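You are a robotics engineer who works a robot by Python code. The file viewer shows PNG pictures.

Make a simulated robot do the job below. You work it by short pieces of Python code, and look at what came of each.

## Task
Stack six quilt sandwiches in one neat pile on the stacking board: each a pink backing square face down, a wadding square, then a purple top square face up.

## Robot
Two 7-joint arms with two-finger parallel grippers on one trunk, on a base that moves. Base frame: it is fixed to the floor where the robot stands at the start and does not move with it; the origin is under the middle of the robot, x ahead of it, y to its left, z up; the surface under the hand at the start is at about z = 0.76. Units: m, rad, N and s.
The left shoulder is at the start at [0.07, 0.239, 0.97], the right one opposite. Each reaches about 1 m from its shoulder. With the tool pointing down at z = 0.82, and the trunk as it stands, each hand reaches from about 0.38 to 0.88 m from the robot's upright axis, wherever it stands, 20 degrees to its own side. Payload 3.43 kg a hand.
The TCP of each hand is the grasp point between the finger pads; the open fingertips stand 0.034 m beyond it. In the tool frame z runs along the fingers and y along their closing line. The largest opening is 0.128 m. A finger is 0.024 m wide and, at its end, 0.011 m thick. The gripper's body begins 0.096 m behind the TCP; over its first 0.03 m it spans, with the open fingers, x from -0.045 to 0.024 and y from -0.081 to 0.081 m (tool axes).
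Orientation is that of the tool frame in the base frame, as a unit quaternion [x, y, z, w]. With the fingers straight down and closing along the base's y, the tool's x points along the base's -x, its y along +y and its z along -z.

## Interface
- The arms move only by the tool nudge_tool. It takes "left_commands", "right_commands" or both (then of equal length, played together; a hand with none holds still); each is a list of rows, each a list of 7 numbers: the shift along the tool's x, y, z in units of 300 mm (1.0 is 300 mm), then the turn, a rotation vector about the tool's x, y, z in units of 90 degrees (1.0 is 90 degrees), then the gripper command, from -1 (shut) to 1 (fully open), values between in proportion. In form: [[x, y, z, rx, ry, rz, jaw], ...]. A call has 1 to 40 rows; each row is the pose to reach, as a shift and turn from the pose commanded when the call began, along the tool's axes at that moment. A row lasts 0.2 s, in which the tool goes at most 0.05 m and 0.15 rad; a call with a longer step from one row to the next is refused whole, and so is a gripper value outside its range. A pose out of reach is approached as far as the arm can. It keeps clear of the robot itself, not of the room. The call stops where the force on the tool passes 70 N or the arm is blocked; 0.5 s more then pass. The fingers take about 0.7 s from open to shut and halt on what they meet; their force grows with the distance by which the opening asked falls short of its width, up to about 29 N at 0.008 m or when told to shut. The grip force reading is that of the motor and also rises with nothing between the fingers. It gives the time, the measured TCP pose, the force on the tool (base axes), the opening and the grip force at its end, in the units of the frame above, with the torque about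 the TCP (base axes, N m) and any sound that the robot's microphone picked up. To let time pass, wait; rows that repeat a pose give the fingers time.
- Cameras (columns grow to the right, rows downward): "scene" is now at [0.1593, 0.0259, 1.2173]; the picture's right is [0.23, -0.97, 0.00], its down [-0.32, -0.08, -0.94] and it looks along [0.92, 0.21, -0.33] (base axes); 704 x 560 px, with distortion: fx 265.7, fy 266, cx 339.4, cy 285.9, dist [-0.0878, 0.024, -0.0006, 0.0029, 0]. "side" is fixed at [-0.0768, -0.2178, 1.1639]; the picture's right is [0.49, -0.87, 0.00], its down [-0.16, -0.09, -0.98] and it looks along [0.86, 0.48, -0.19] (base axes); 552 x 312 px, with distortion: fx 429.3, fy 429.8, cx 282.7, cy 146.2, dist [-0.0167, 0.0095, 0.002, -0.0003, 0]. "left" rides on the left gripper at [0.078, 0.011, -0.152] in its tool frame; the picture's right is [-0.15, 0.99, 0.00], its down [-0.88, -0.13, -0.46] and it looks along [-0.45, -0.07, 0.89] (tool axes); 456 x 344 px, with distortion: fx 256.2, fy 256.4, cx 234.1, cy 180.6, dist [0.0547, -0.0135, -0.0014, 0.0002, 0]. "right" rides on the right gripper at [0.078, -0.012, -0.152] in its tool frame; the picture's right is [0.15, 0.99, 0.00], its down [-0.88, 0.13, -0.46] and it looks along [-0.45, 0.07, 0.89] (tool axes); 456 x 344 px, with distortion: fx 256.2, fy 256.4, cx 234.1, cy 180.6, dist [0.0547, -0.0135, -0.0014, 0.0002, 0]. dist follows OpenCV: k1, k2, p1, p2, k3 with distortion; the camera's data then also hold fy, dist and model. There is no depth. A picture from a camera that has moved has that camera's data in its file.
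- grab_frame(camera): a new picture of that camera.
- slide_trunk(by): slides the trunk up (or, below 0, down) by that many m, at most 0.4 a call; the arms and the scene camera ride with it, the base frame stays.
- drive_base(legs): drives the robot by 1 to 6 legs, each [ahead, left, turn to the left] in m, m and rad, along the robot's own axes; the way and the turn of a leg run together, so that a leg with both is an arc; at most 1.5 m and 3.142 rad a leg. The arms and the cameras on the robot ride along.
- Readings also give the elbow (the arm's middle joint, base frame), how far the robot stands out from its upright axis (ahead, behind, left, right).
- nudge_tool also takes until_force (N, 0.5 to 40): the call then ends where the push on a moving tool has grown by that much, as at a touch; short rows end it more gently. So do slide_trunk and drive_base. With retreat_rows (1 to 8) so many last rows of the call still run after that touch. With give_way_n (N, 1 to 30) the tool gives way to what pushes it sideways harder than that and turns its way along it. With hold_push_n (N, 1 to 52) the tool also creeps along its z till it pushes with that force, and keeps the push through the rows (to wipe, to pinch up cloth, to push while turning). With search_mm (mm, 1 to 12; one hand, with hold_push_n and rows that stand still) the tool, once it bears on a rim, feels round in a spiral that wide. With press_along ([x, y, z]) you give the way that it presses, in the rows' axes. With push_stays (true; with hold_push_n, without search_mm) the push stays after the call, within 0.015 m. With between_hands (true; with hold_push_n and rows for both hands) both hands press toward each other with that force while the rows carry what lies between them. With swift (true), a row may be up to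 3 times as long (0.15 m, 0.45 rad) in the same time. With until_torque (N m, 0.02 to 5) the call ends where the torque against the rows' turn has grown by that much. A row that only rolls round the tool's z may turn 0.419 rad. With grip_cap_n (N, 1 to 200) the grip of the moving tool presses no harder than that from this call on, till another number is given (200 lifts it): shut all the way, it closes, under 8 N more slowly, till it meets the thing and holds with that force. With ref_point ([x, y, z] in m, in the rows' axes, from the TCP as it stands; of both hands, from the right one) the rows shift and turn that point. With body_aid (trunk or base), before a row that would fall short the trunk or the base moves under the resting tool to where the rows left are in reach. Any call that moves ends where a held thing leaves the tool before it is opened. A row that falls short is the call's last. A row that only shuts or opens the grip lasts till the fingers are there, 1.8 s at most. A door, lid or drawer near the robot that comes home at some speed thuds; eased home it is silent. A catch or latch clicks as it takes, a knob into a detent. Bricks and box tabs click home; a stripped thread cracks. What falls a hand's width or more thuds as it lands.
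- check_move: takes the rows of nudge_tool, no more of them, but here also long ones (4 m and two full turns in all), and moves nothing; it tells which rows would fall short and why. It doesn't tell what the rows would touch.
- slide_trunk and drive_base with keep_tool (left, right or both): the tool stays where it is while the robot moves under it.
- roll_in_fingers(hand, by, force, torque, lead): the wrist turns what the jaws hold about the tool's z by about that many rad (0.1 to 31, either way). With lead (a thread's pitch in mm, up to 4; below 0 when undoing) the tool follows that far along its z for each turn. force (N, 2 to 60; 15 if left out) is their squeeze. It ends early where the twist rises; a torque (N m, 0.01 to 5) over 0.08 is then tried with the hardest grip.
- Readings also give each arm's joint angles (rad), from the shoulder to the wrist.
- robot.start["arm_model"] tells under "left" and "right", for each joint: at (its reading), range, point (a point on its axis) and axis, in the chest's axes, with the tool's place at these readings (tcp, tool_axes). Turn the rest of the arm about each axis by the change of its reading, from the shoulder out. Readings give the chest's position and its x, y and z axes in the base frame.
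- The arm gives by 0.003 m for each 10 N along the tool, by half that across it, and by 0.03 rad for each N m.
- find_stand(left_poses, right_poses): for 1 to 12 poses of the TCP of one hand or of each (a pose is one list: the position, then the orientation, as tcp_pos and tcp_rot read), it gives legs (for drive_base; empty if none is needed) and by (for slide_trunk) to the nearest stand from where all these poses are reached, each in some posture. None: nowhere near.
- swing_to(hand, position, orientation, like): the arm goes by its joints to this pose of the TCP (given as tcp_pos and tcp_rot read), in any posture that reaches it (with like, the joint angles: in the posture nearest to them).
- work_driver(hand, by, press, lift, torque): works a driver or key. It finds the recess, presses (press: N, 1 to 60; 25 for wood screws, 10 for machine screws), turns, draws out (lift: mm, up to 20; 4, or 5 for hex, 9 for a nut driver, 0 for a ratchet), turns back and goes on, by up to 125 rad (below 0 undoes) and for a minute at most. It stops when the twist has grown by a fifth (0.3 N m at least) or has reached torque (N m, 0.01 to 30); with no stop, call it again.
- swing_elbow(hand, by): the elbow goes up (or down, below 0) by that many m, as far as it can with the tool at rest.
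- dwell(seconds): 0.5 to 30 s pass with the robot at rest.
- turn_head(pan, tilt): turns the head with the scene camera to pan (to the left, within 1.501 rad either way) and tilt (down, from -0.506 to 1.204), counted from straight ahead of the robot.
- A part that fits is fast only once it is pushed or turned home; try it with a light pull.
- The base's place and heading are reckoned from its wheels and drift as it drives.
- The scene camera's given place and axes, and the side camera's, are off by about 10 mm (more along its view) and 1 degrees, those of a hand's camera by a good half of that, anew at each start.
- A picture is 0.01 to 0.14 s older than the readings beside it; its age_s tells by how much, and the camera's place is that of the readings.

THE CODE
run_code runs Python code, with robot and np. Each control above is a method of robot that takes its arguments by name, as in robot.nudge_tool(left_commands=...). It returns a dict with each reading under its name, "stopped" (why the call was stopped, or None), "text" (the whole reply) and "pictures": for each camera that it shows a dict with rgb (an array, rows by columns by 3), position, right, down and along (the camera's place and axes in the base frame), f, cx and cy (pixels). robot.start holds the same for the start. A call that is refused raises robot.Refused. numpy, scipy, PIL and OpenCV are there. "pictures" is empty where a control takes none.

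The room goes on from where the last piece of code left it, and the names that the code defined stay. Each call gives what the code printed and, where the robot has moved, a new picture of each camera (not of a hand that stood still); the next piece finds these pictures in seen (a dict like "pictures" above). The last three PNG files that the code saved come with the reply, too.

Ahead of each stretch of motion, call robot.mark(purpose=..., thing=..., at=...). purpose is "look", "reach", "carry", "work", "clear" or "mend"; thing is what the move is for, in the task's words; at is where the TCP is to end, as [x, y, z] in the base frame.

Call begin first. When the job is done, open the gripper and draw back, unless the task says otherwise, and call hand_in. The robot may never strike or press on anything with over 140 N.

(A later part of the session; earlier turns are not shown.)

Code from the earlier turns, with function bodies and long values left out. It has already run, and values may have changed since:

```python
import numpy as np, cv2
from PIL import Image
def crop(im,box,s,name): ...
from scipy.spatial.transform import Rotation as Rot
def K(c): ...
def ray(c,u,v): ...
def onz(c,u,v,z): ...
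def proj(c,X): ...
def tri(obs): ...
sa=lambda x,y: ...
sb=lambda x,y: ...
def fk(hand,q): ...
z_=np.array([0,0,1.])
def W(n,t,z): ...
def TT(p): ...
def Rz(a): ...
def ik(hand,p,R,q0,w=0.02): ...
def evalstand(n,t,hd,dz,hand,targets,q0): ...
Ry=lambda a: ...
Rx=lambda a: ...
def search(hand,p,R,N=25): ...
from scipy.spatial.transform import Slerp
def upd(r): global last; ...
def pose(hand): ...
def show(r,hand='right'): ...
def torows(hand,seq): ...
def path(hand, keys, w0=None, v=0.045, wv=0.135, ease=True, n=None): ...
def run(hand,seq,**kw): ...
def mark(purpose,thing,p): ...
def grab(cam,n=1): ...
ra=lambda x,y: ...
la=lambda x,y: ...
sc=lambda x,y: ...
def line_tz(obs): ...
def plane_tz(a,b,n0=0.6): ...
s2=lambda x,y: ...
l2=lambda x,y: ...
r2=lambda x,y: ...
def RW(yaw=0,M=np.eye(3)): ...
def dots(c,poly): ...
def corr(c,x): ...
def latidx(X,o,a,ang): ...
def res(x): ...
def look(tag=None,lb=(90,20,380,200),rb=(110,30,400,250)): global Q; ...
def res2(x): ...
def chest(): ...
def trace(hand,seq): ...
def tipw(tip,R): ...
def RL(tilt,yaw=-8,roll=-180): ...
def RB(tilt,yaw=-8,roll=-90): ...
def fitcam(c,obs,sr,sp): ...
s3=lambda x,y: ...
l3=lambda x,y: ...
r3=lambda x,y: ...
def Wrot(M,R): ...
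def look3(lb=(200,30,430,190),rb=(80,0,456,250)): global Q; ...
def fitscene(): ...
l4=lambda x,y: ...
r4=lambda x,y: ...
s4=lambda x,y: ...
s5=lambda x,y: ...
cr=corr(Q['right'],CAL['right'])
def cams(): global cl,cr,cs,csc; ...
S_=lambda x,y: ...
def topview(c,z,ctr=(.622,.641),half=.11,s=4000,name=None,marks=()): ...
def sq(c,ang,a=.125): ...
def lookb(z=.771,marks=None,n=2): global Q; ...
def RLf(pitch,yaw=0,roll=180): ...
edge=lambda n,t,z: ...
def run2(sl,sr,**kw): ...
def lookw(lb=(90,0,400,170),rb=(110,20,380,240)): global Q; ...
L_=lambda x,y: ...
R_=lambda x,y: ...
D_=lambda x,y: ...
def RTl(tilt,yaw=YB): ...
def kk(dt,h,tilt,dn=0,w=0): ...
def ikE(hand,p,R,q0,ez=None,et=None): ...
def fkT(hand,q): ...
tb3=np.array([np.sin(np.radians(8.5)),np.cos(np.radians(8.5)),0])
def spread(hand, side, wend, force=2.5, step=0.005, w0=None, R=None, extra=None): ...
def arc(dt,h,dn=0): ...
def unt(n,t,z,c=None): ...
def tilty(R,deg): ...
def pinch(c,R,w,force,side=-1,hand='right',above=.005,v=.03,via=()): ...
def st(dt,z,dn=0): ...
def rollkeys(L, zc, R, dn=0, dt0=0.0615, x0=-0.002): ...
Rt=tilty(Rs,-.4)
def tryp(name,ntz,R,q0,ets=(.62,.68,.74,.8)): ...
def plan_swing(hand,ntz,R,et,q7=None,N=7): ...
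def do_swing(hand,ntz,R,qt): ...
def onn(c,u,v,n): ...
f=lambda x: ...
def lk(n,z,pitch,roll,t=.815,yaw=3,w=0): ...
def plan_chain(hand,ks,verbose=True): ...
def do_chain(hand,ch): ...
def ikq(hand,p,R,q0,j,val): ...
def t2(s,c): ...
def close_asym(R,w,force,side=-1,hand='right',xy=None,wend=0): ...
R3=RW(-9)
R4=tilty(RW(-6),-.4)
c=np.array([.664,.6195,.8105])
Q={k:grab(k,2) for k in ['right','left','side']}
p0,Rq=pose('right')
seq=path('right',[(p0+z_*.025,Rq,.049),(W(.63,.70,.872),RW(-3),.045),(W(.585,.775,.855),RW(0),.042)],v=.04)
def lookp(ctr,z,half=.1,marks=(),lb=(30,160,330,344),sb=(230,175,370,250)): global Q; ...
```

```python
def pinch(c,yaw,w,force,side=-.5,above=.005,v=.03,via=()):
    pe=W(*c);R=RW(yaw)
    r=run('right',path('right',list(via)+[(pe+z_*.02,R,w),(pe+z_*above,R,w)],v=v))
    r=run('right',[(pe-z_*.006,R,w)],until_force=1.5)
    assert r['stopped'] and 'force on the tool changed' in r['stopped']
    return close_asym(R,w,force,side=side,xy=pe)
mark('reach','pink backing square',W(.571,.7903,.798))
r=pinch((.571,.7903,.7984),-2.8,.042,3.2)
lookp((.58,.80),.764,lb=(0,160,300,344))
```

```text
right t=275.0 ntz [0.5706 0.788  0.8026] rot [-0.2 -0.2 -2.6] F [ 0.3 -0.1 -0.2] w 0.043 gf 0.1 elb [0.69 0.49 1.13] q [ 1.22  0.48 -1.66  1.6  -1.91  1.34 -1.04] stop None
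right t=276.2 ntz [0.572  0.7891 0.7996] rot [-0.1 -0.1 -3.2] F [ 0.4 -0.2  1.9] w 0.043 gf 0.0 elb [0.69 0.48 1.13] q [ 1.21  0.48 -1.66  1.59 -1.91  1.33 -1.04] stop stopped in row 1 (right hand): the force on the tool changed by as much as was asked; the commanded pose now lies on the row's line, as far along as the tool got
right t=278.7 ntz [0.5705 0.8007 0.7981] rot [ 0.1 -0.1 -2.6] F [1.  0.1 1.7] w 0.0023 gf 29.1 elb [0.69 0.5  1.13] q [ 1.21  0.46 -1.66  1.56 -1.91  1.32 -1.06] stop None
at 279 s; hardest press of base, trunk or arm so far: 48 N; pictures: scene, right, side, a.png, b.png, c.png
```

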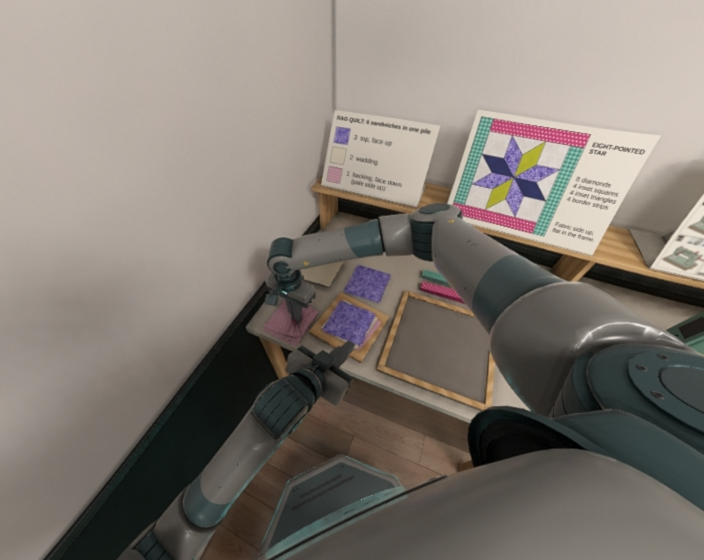

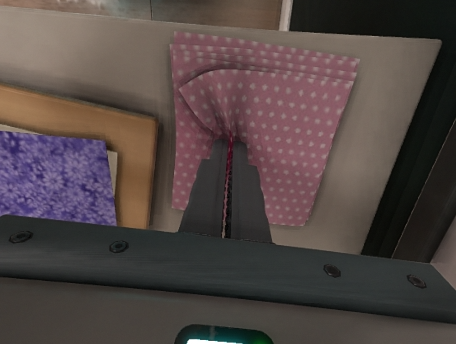

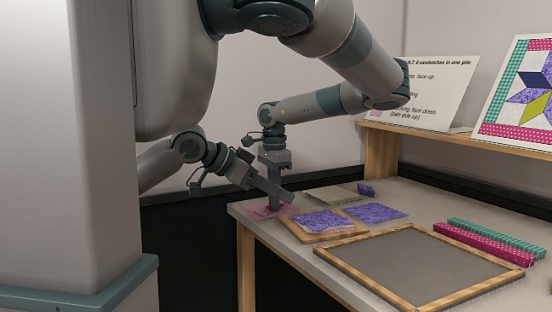

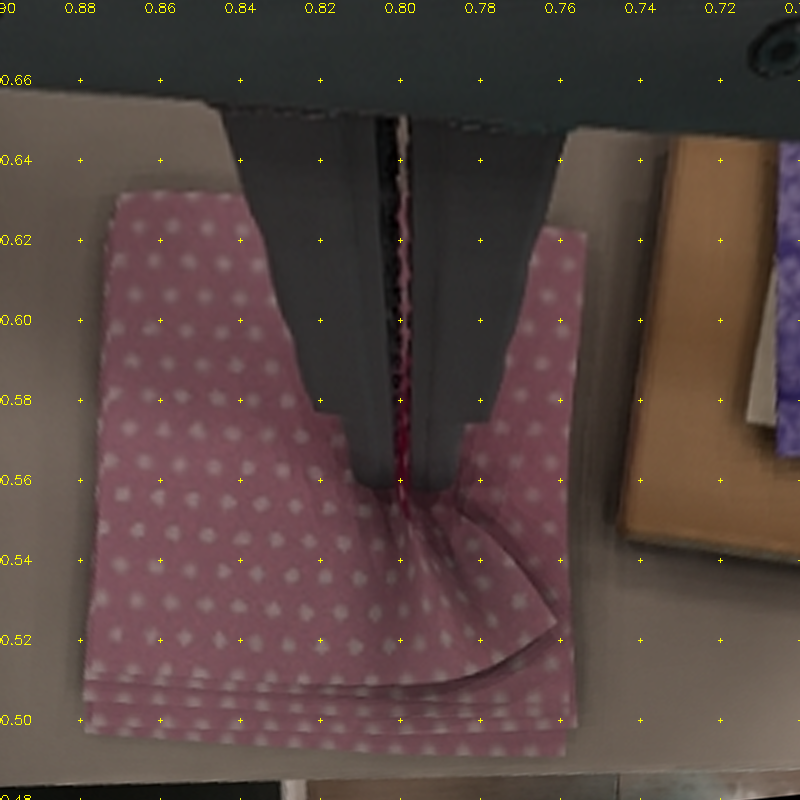

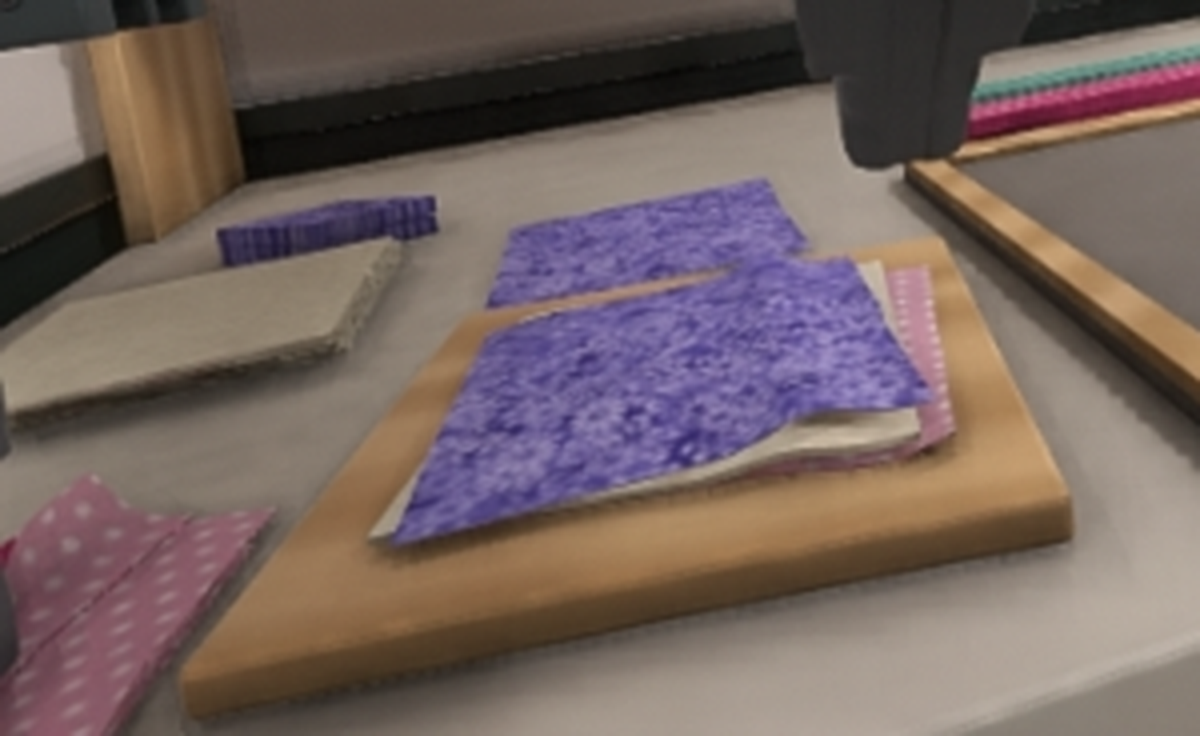

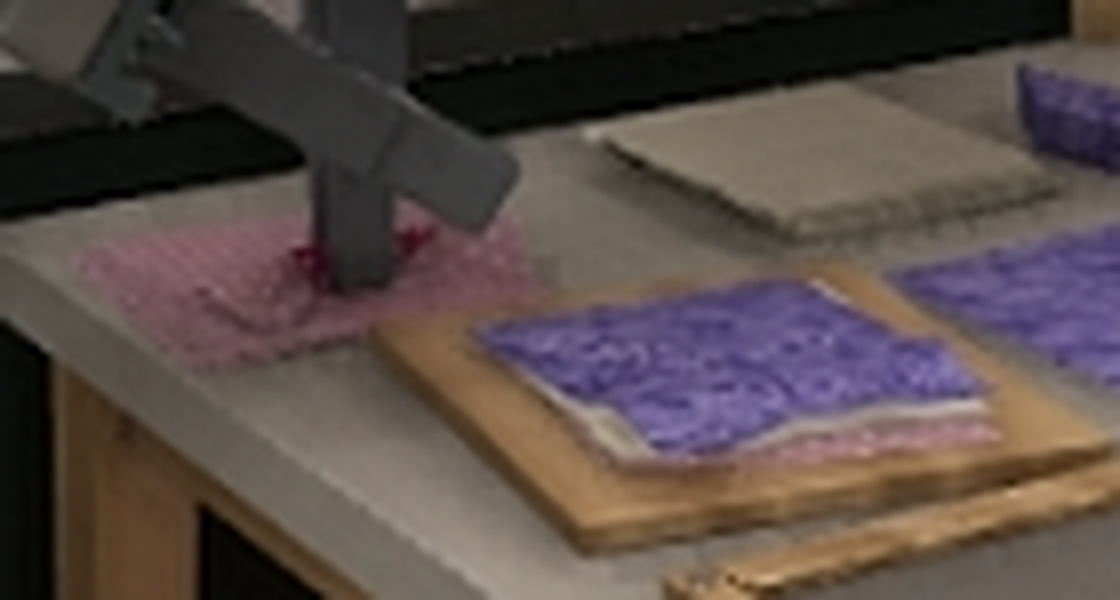

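```python
SC=np.array([.625,.637,0]);YS=-6.5;Rs=RW(YS)
def lift_to_stack(L,zc,dt0,dn=0,yaw=None,mid=None):
    p0,Rq=pose('right');T=TT(p0);R=RW(YS if yaw is None else yaw);top=max(zc+L+.014,T[2]+L+.01)
    y=Rq[:,1];ks=[(p0+y*.005+z_*.03,Rq,0),(p0+y*.018+z_*(L*.92),Rq,0)]
    e=st(dt0,zc+L+.008,dn);m=(p0+y*.018+e)/2;m[2]=top
    Rm=Slerp([0,1],Rot.from_matrix([Rq,R]))(.55).as_matrix()
    mark('carry',THING,st(dt0-L,zc,dn))
    return run('right',path('right',ks+[(m,Rm,0),(e,R,0)],w0=0,v=.028))
def lookh():
    global Q
    Q={k:grab(k,2) for k in ['right','left','side']};cams()
    crop(Q['right']['rgb'],(90,20,360,230),4,'a.png')
    Image.fromarray(Q['left']['rgb']).rotate(180).crop((20,130,300,344)).resize((1120,856),Image.LANCZOS).save('b.png');crop(Q['side']['rgb'],(260,155,380,250),8,'c.png')
THING='pink backing square';L=.0745;zc=.8118;dt0=.0615-.008;dn=.003
r=lift_to_stack(L,zc,dt0+.002,dn,yaw=YS+1)
lookh()
```

```text
right t=280.9 ntz [0.6369 0.6922 0.8945] rot [ 0.1  0.1 -5.3] F [-0.6  0.7 -0.5] w 0.0023 gf 28.0 elb [0.74 0.37 1.19] q [ 1.31  0.78 -1.59  1.88 -1.81  1.43 -1.05] stop None
at 281 s; hardest press of base, trunk or arm so far: 48 N; pictures: scene, right, side, a.png, b.png, c.png
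```

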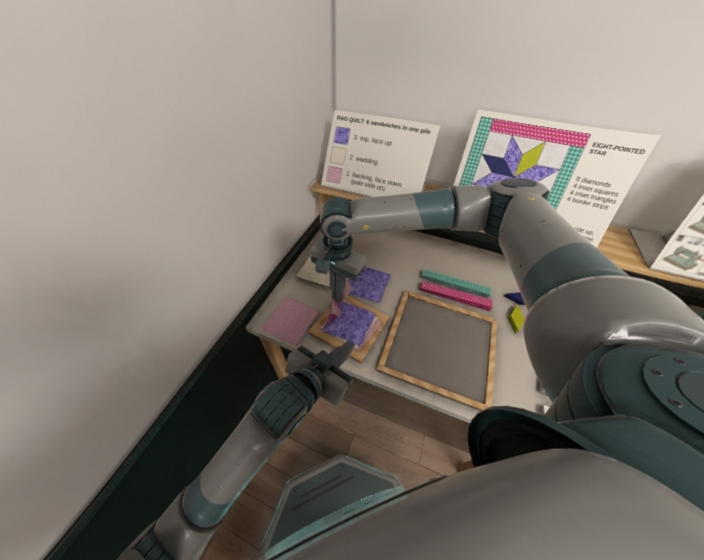

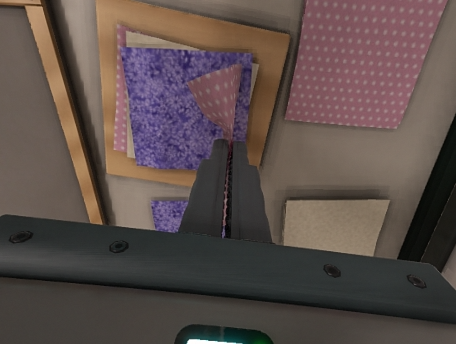

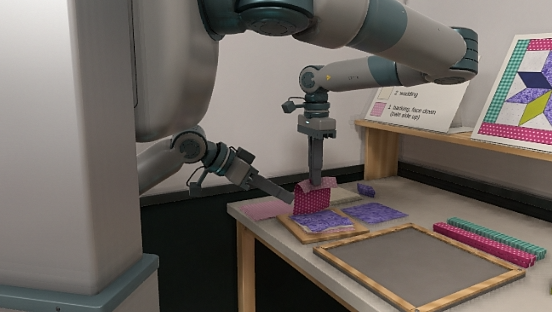

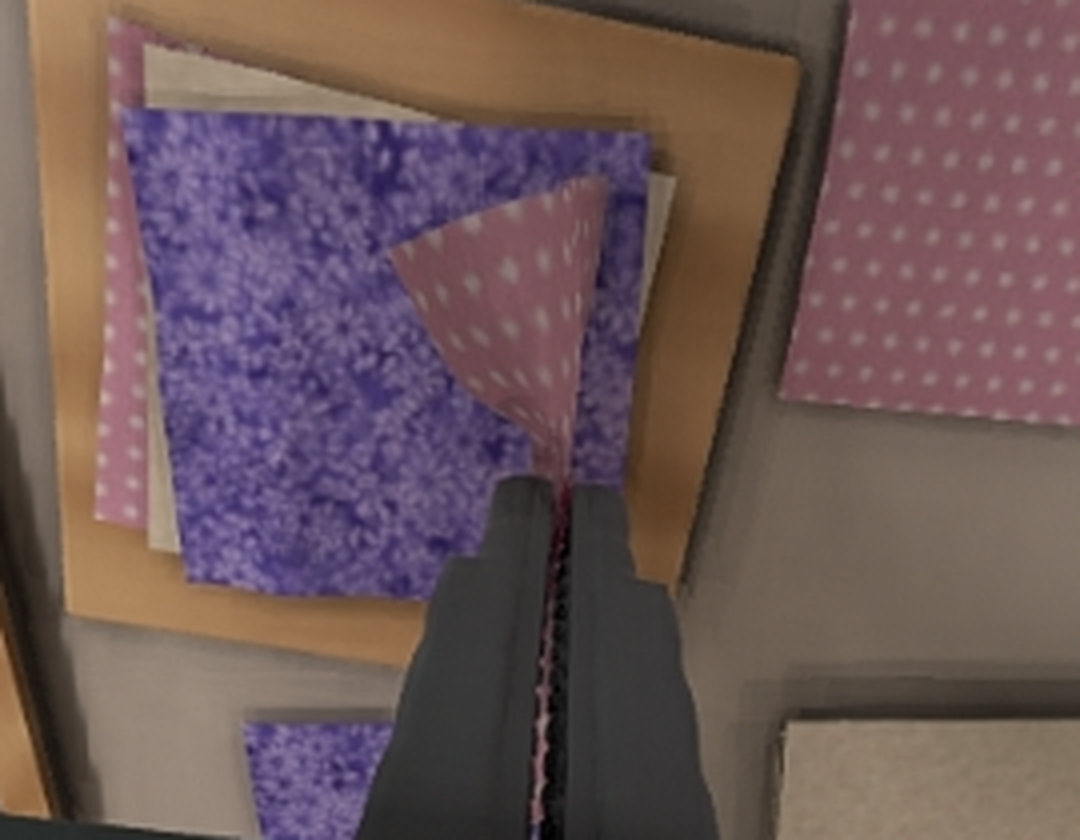

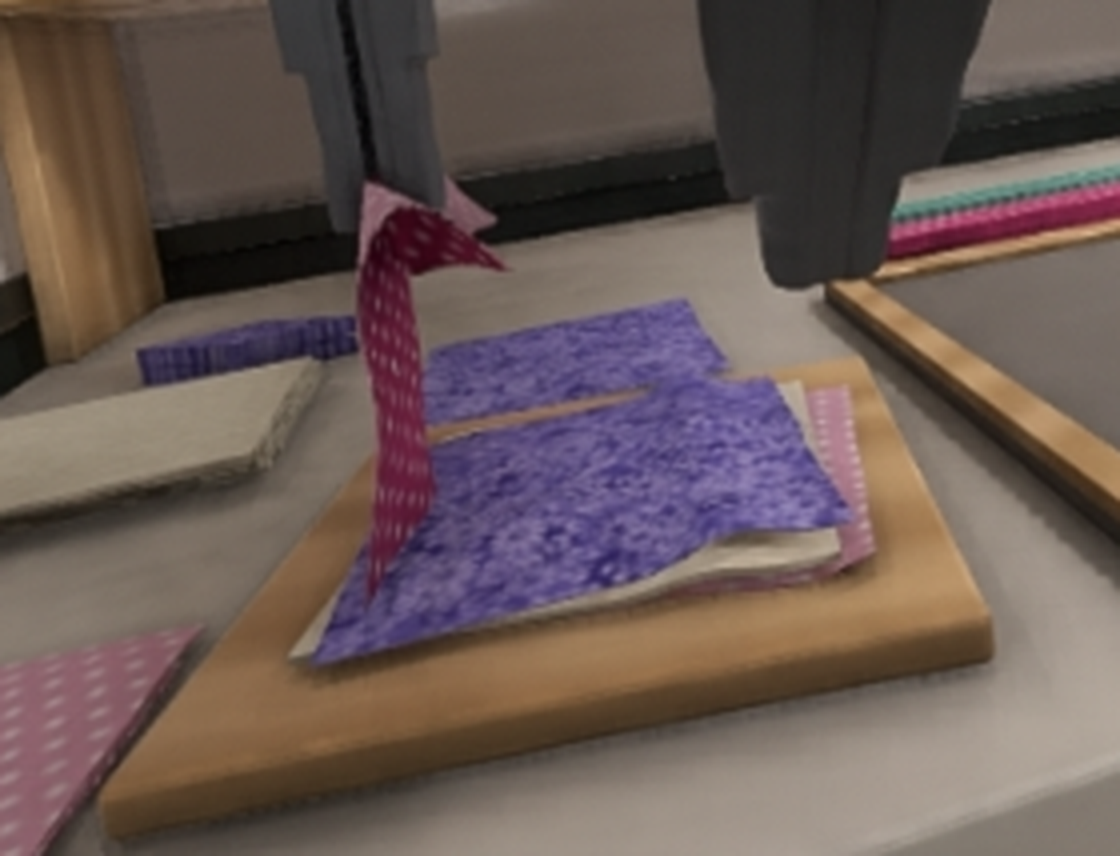

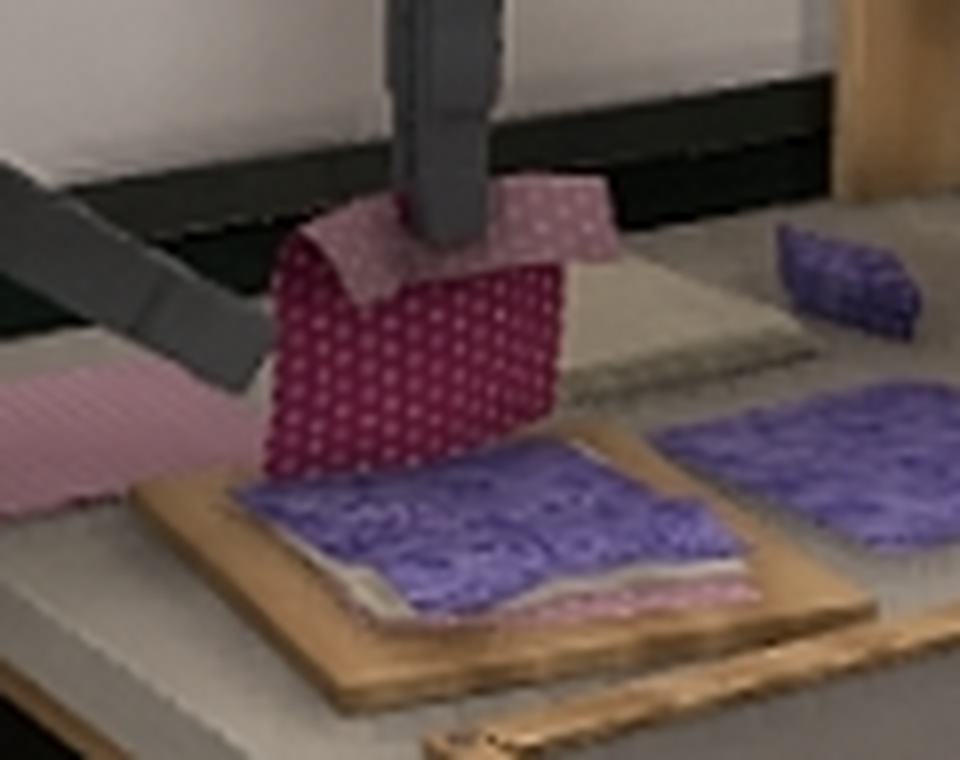

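```python
def rolldown(L,zc,dt0,dn=0,yaw=None,tilt=-.4):
    global Rt
    Rt=tilty(RW(YS if yaw is None else yaw),tilt)
    ks=[(-.001,L+.001),(.08*L,.94*L),(.30*L,.86*L),(.58*L,.66*L),(.83*L,.41*L),(.96*L,.2*L),(L,.006)]
    return run('right',path('right',[(st(dt0-x,zc+h,dn),Rt,0) for x,h in ks],w0=0,v=.014))
def looks(z,ctr=(.625,.642)):
    lookp(ctr,z,marks=[sq(SC,YS,.123)],lb=(60,200,300,344),sb=(280,185,380,250))
r=rolldown(L,zc,dt0,dn,yaw=YS+1)
looks(.778)
```

```text
right t=283.5 ntz [0.6246 0.6145 0.8198] rot [-0.1  0.1 -5.9] F [-0.3  0.3  8.6] w 0.0023 gf 28.7 elb [0.74 0.32 1.16] q [ 1.18  0.91 -1.67  1.99 -1.96  1.31 -1.01] stop None
at 283 s; hardest press of base, trunk or arm so far: 48 N; pictures: scene, right, side, a.png, b.png, c.png
```

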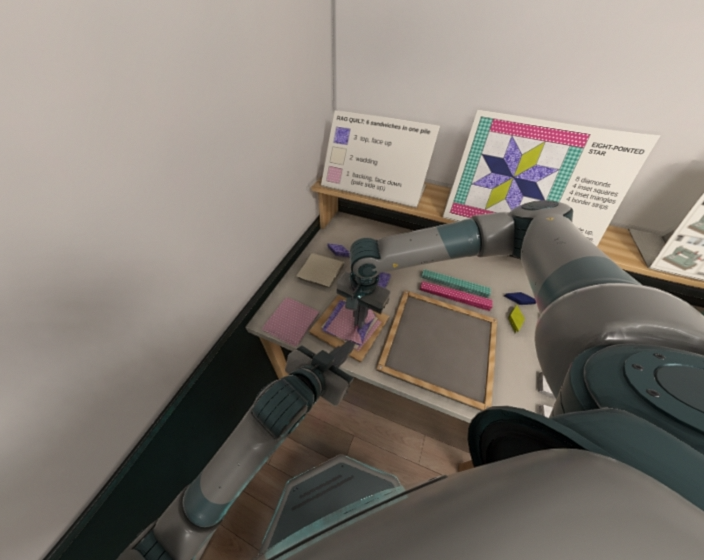

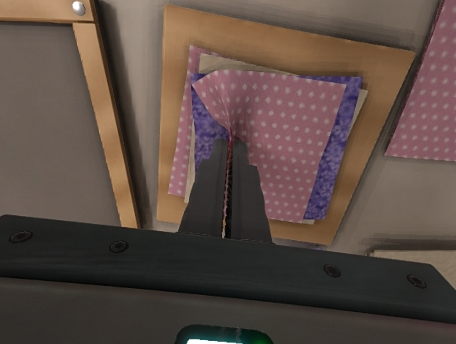

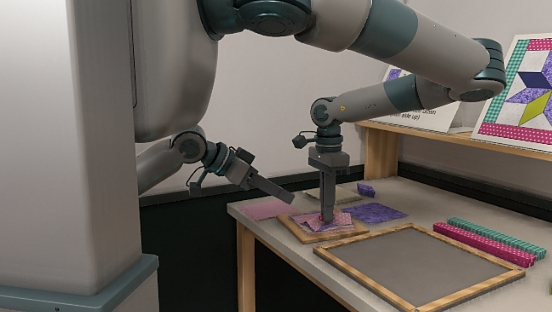

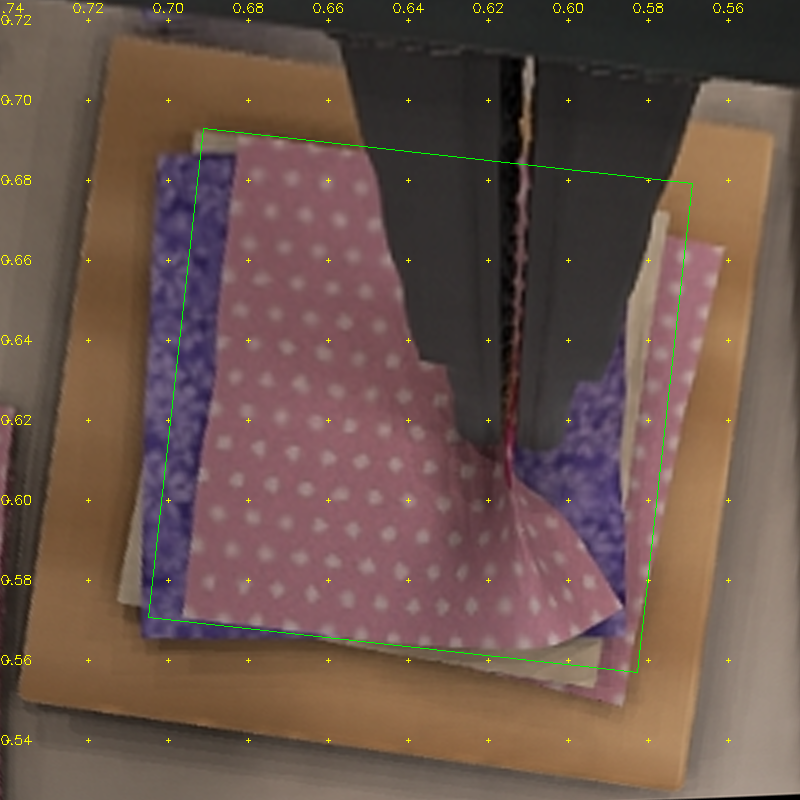

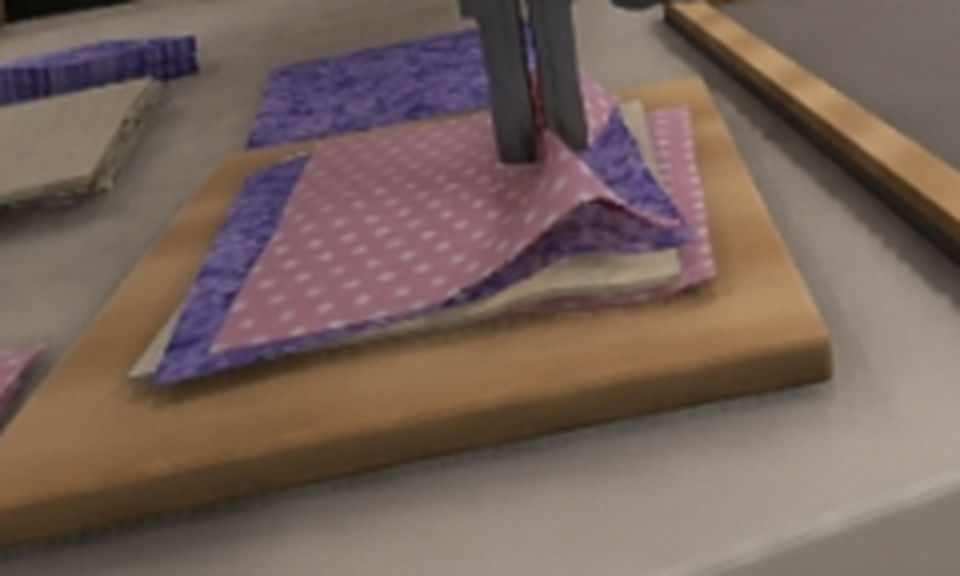

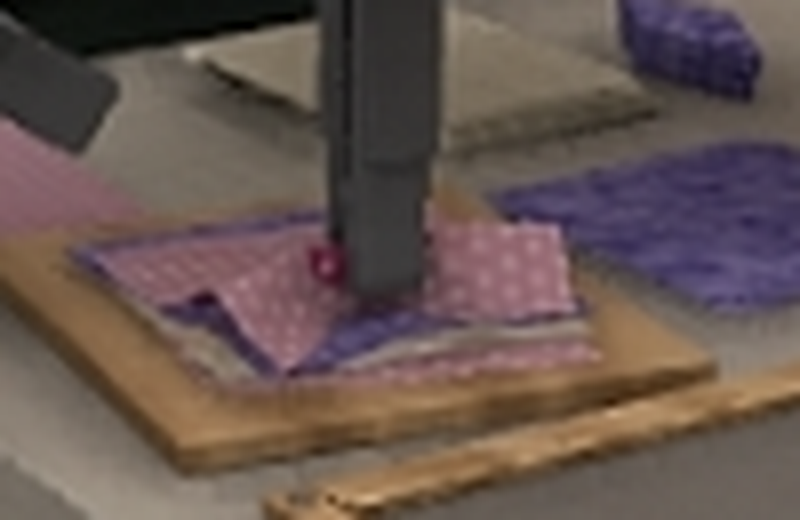

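```python
p0,_=pose('right');T0=TT(p0)
mark('mend',THING,arc(.004,-.008))
r=run('right',[(arc(0,.006),Rt,0),(arc(-.004,.007),Rt,0)])
looks(.778);crop(Q['left']['rgb'][::-1,::-1],(150,190,250,290),10,'b.png')
```

```text
right t=284.3 ntz [0.6245 0.6104 0.8239] rot [-0.7  0.  -5.3] F [-0.9 -0.9 -0.1] w 0.0023 gf 28.9 elb [0.74 0.31 1.16] q [ 1.19  0.91 -1.68  2.   -1.96  1.32 -1.01] stop None
at 284 s; hardest press of base, trunk or arm so far: 48 N; pictures: scene, right, side, a.png, c.png, b.png
```

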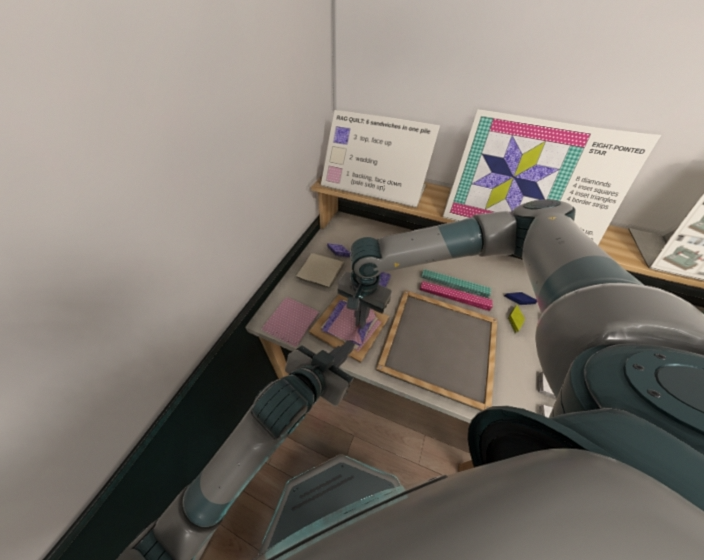

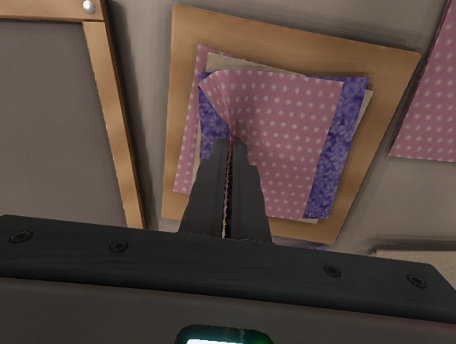

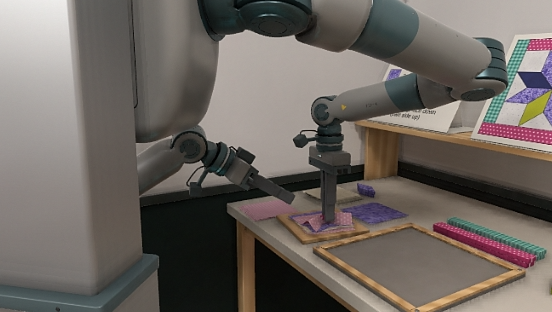

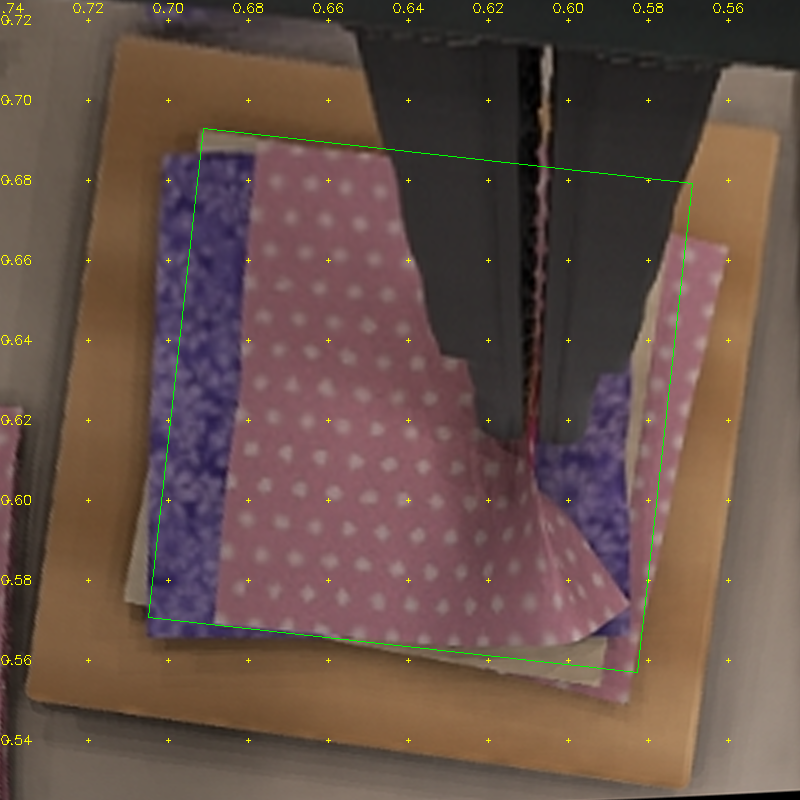

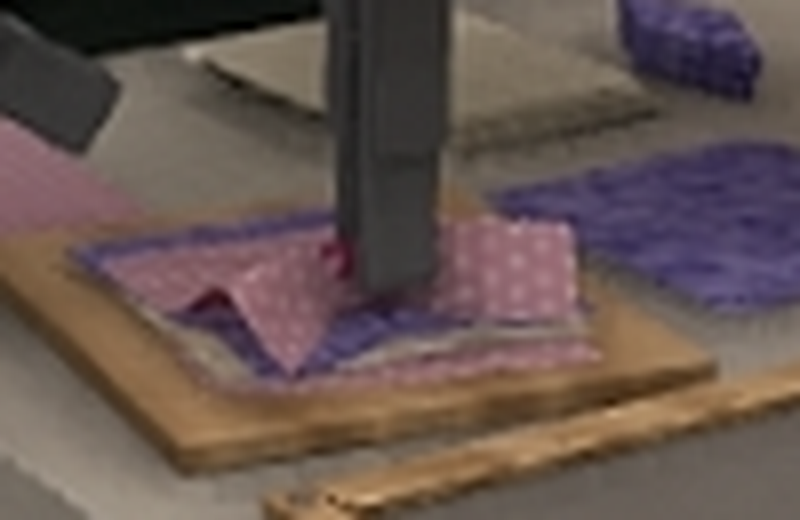

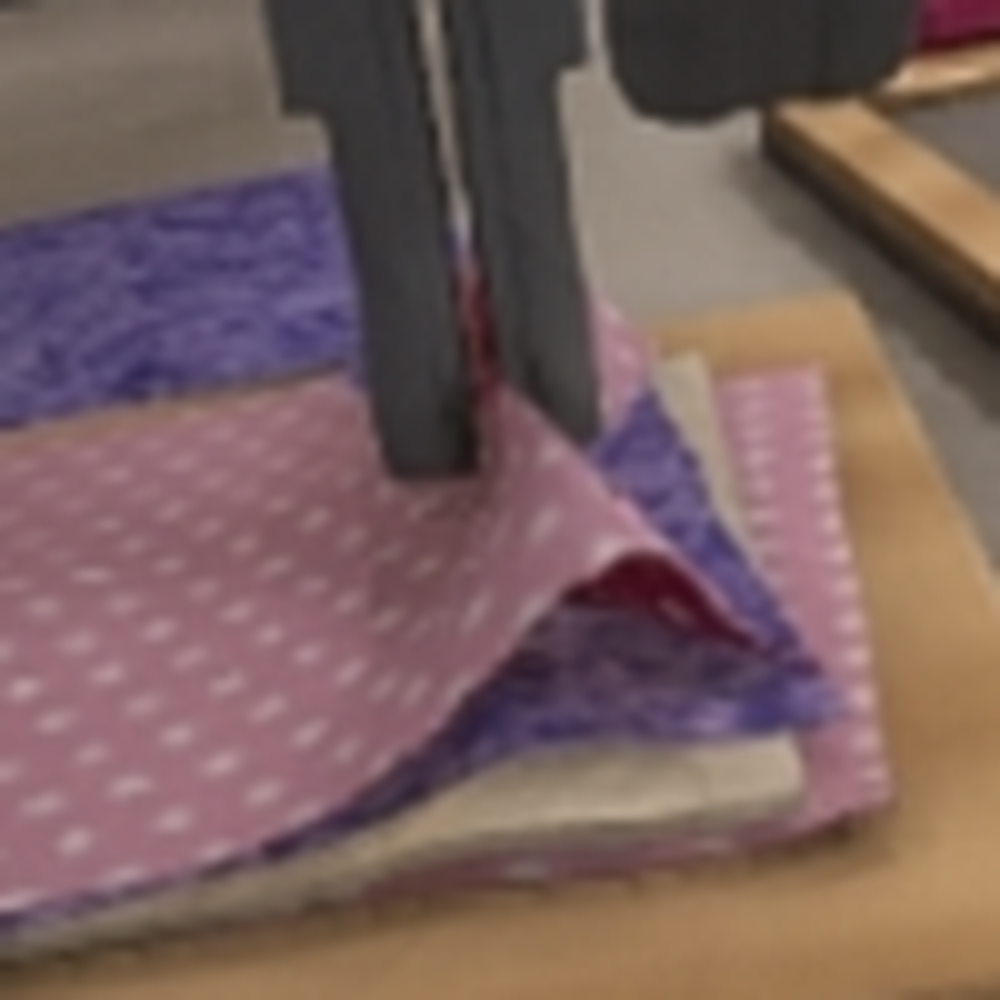

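```python
p0,_=pose('right');T0=TT(p0)
r=run('right',[(arc(0,-.012),Rt,0)],until_force=1.0)
p0,_=pose('right');T0=TT(p0)
r=run('right',[(arc(d,h),Rt,0) for d,h in [(.003,0),(.006,-.001),(.009,-.002),(.011,-.004),(.012,-.006)]],hold_push_n=2.5)
looks(.778);crop(Q['left']['rgb'][::-1,::-1],(150,190,250,290),10,'b.png')
```

```text
right t=285.3 ntz [0.6251 0.6106 0.8229] rot [-0.7  0.  -5.3] F [-0.6  0.3  0.2] w 0.0023 gf 28.8 elb [0.74 0.31 1.16] q [ 1.18  0.91 -1.67  2.   -1.96  1.32 -1.02] stop stopped in row 1 (right hand): the force on the tool changed by as much as was asked; the commanded pose now lies on the row's line, as far along as the tool got
right t=286.8 ntz [0.6259 0.6218 0.8176] rot [-0.7  0.  -5.3] F [ 0.2 -0.5  0.6] w 0.0023 gf 28.7 elb [0.74 0.32 1.16] q [ 1.18  0.88 -1.67  1.96 -1.96  1.32 -1.02] stop None
at 287 s; hardest press of base, trunk or arm so far: 48 N; pictures: scene, right, side, a.png, c.png, b.png
```

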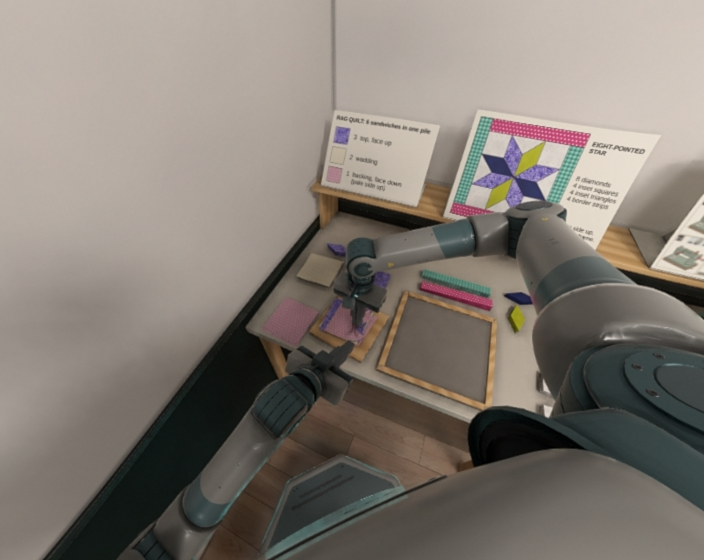

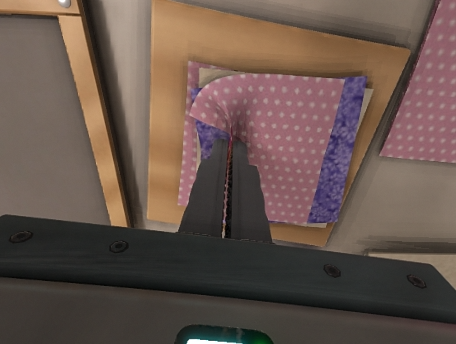

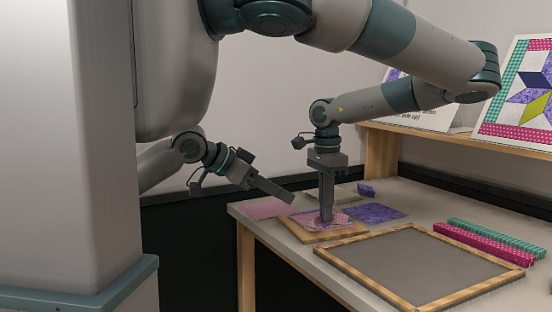

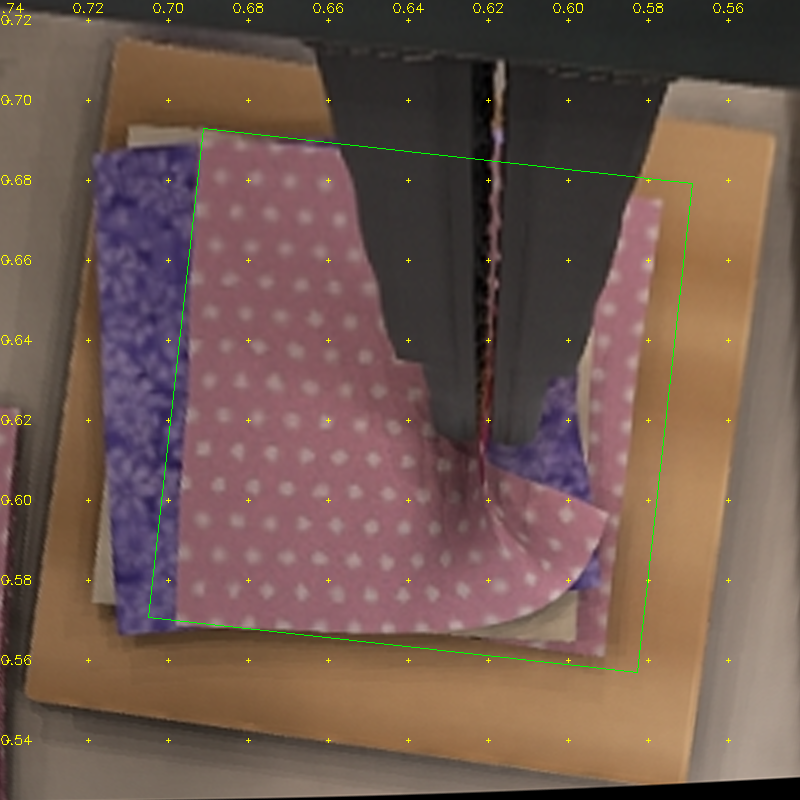

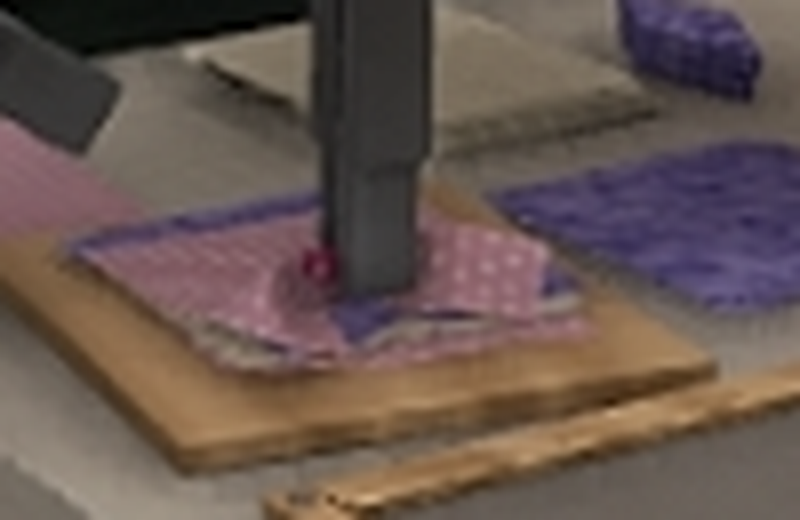

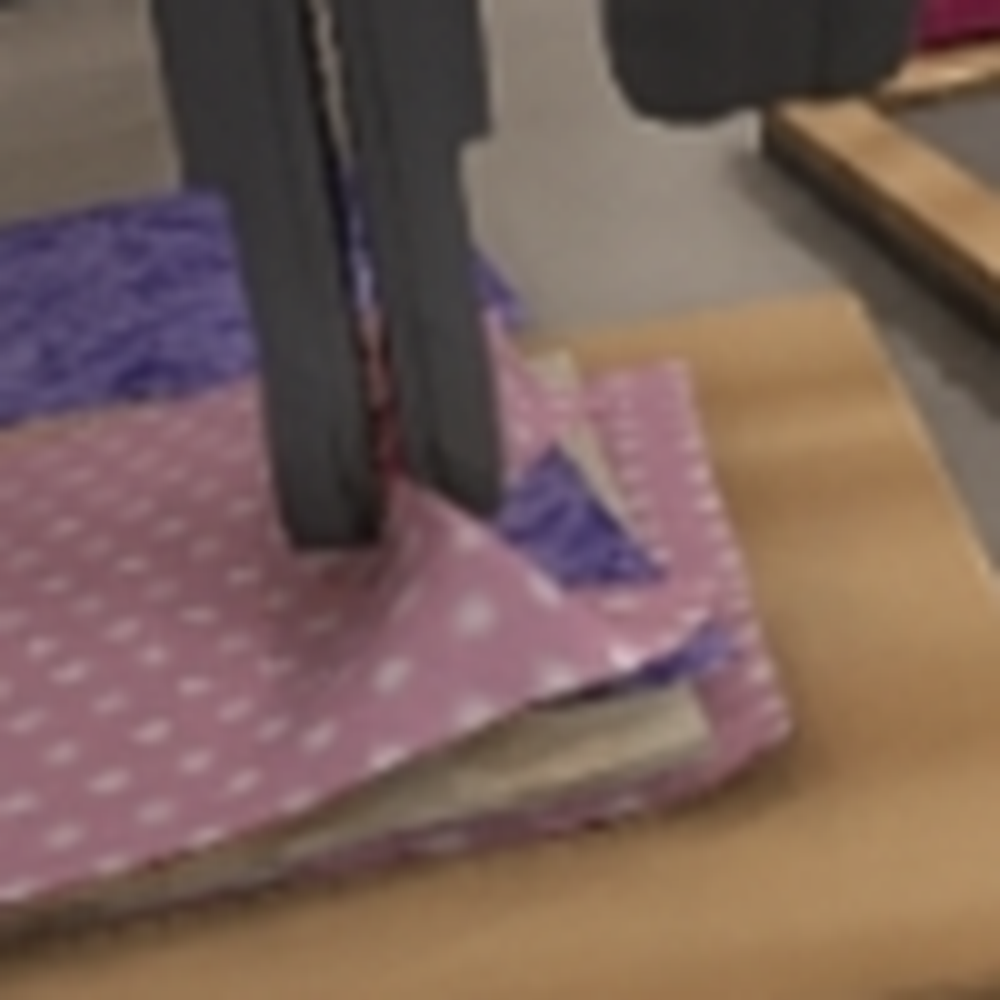

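```python
p0,_=pose('right');T0=TT(p0);Rh=RW(-2)
mark('mend',THING,arc(.07,.08))
r=run('right',path('right',[(arc(.004,.02),Rt,0),(arc(.028,.052),Rh,0),(arc(.066,.078),Rh,0)],w0=0,v=.02))
lookh();crop(Q['left']['rgb'][::-1,::-1],(70,140,180,260),9,'b.png');topview(cr,.777,ctr=(.625,.655),name='a.png',half=.1)
```

```text
right t=288.7 ntz [0.6336 0.6866 0.8947] rot [ 0.6 -0.2 -2. ] F [-0.9  0.3  0. ] w 0.0023 gf 28.9 elb [0.74 0.37 1.19] q [ 1.31  0.8  -1.6   1.9  -1.83  1.42 -1.1 ] stop None
at 289 s; hardest press of base, trunk or arm so far: 48 N; pictures: scene, right, side, c.png, b.png, a.png
```

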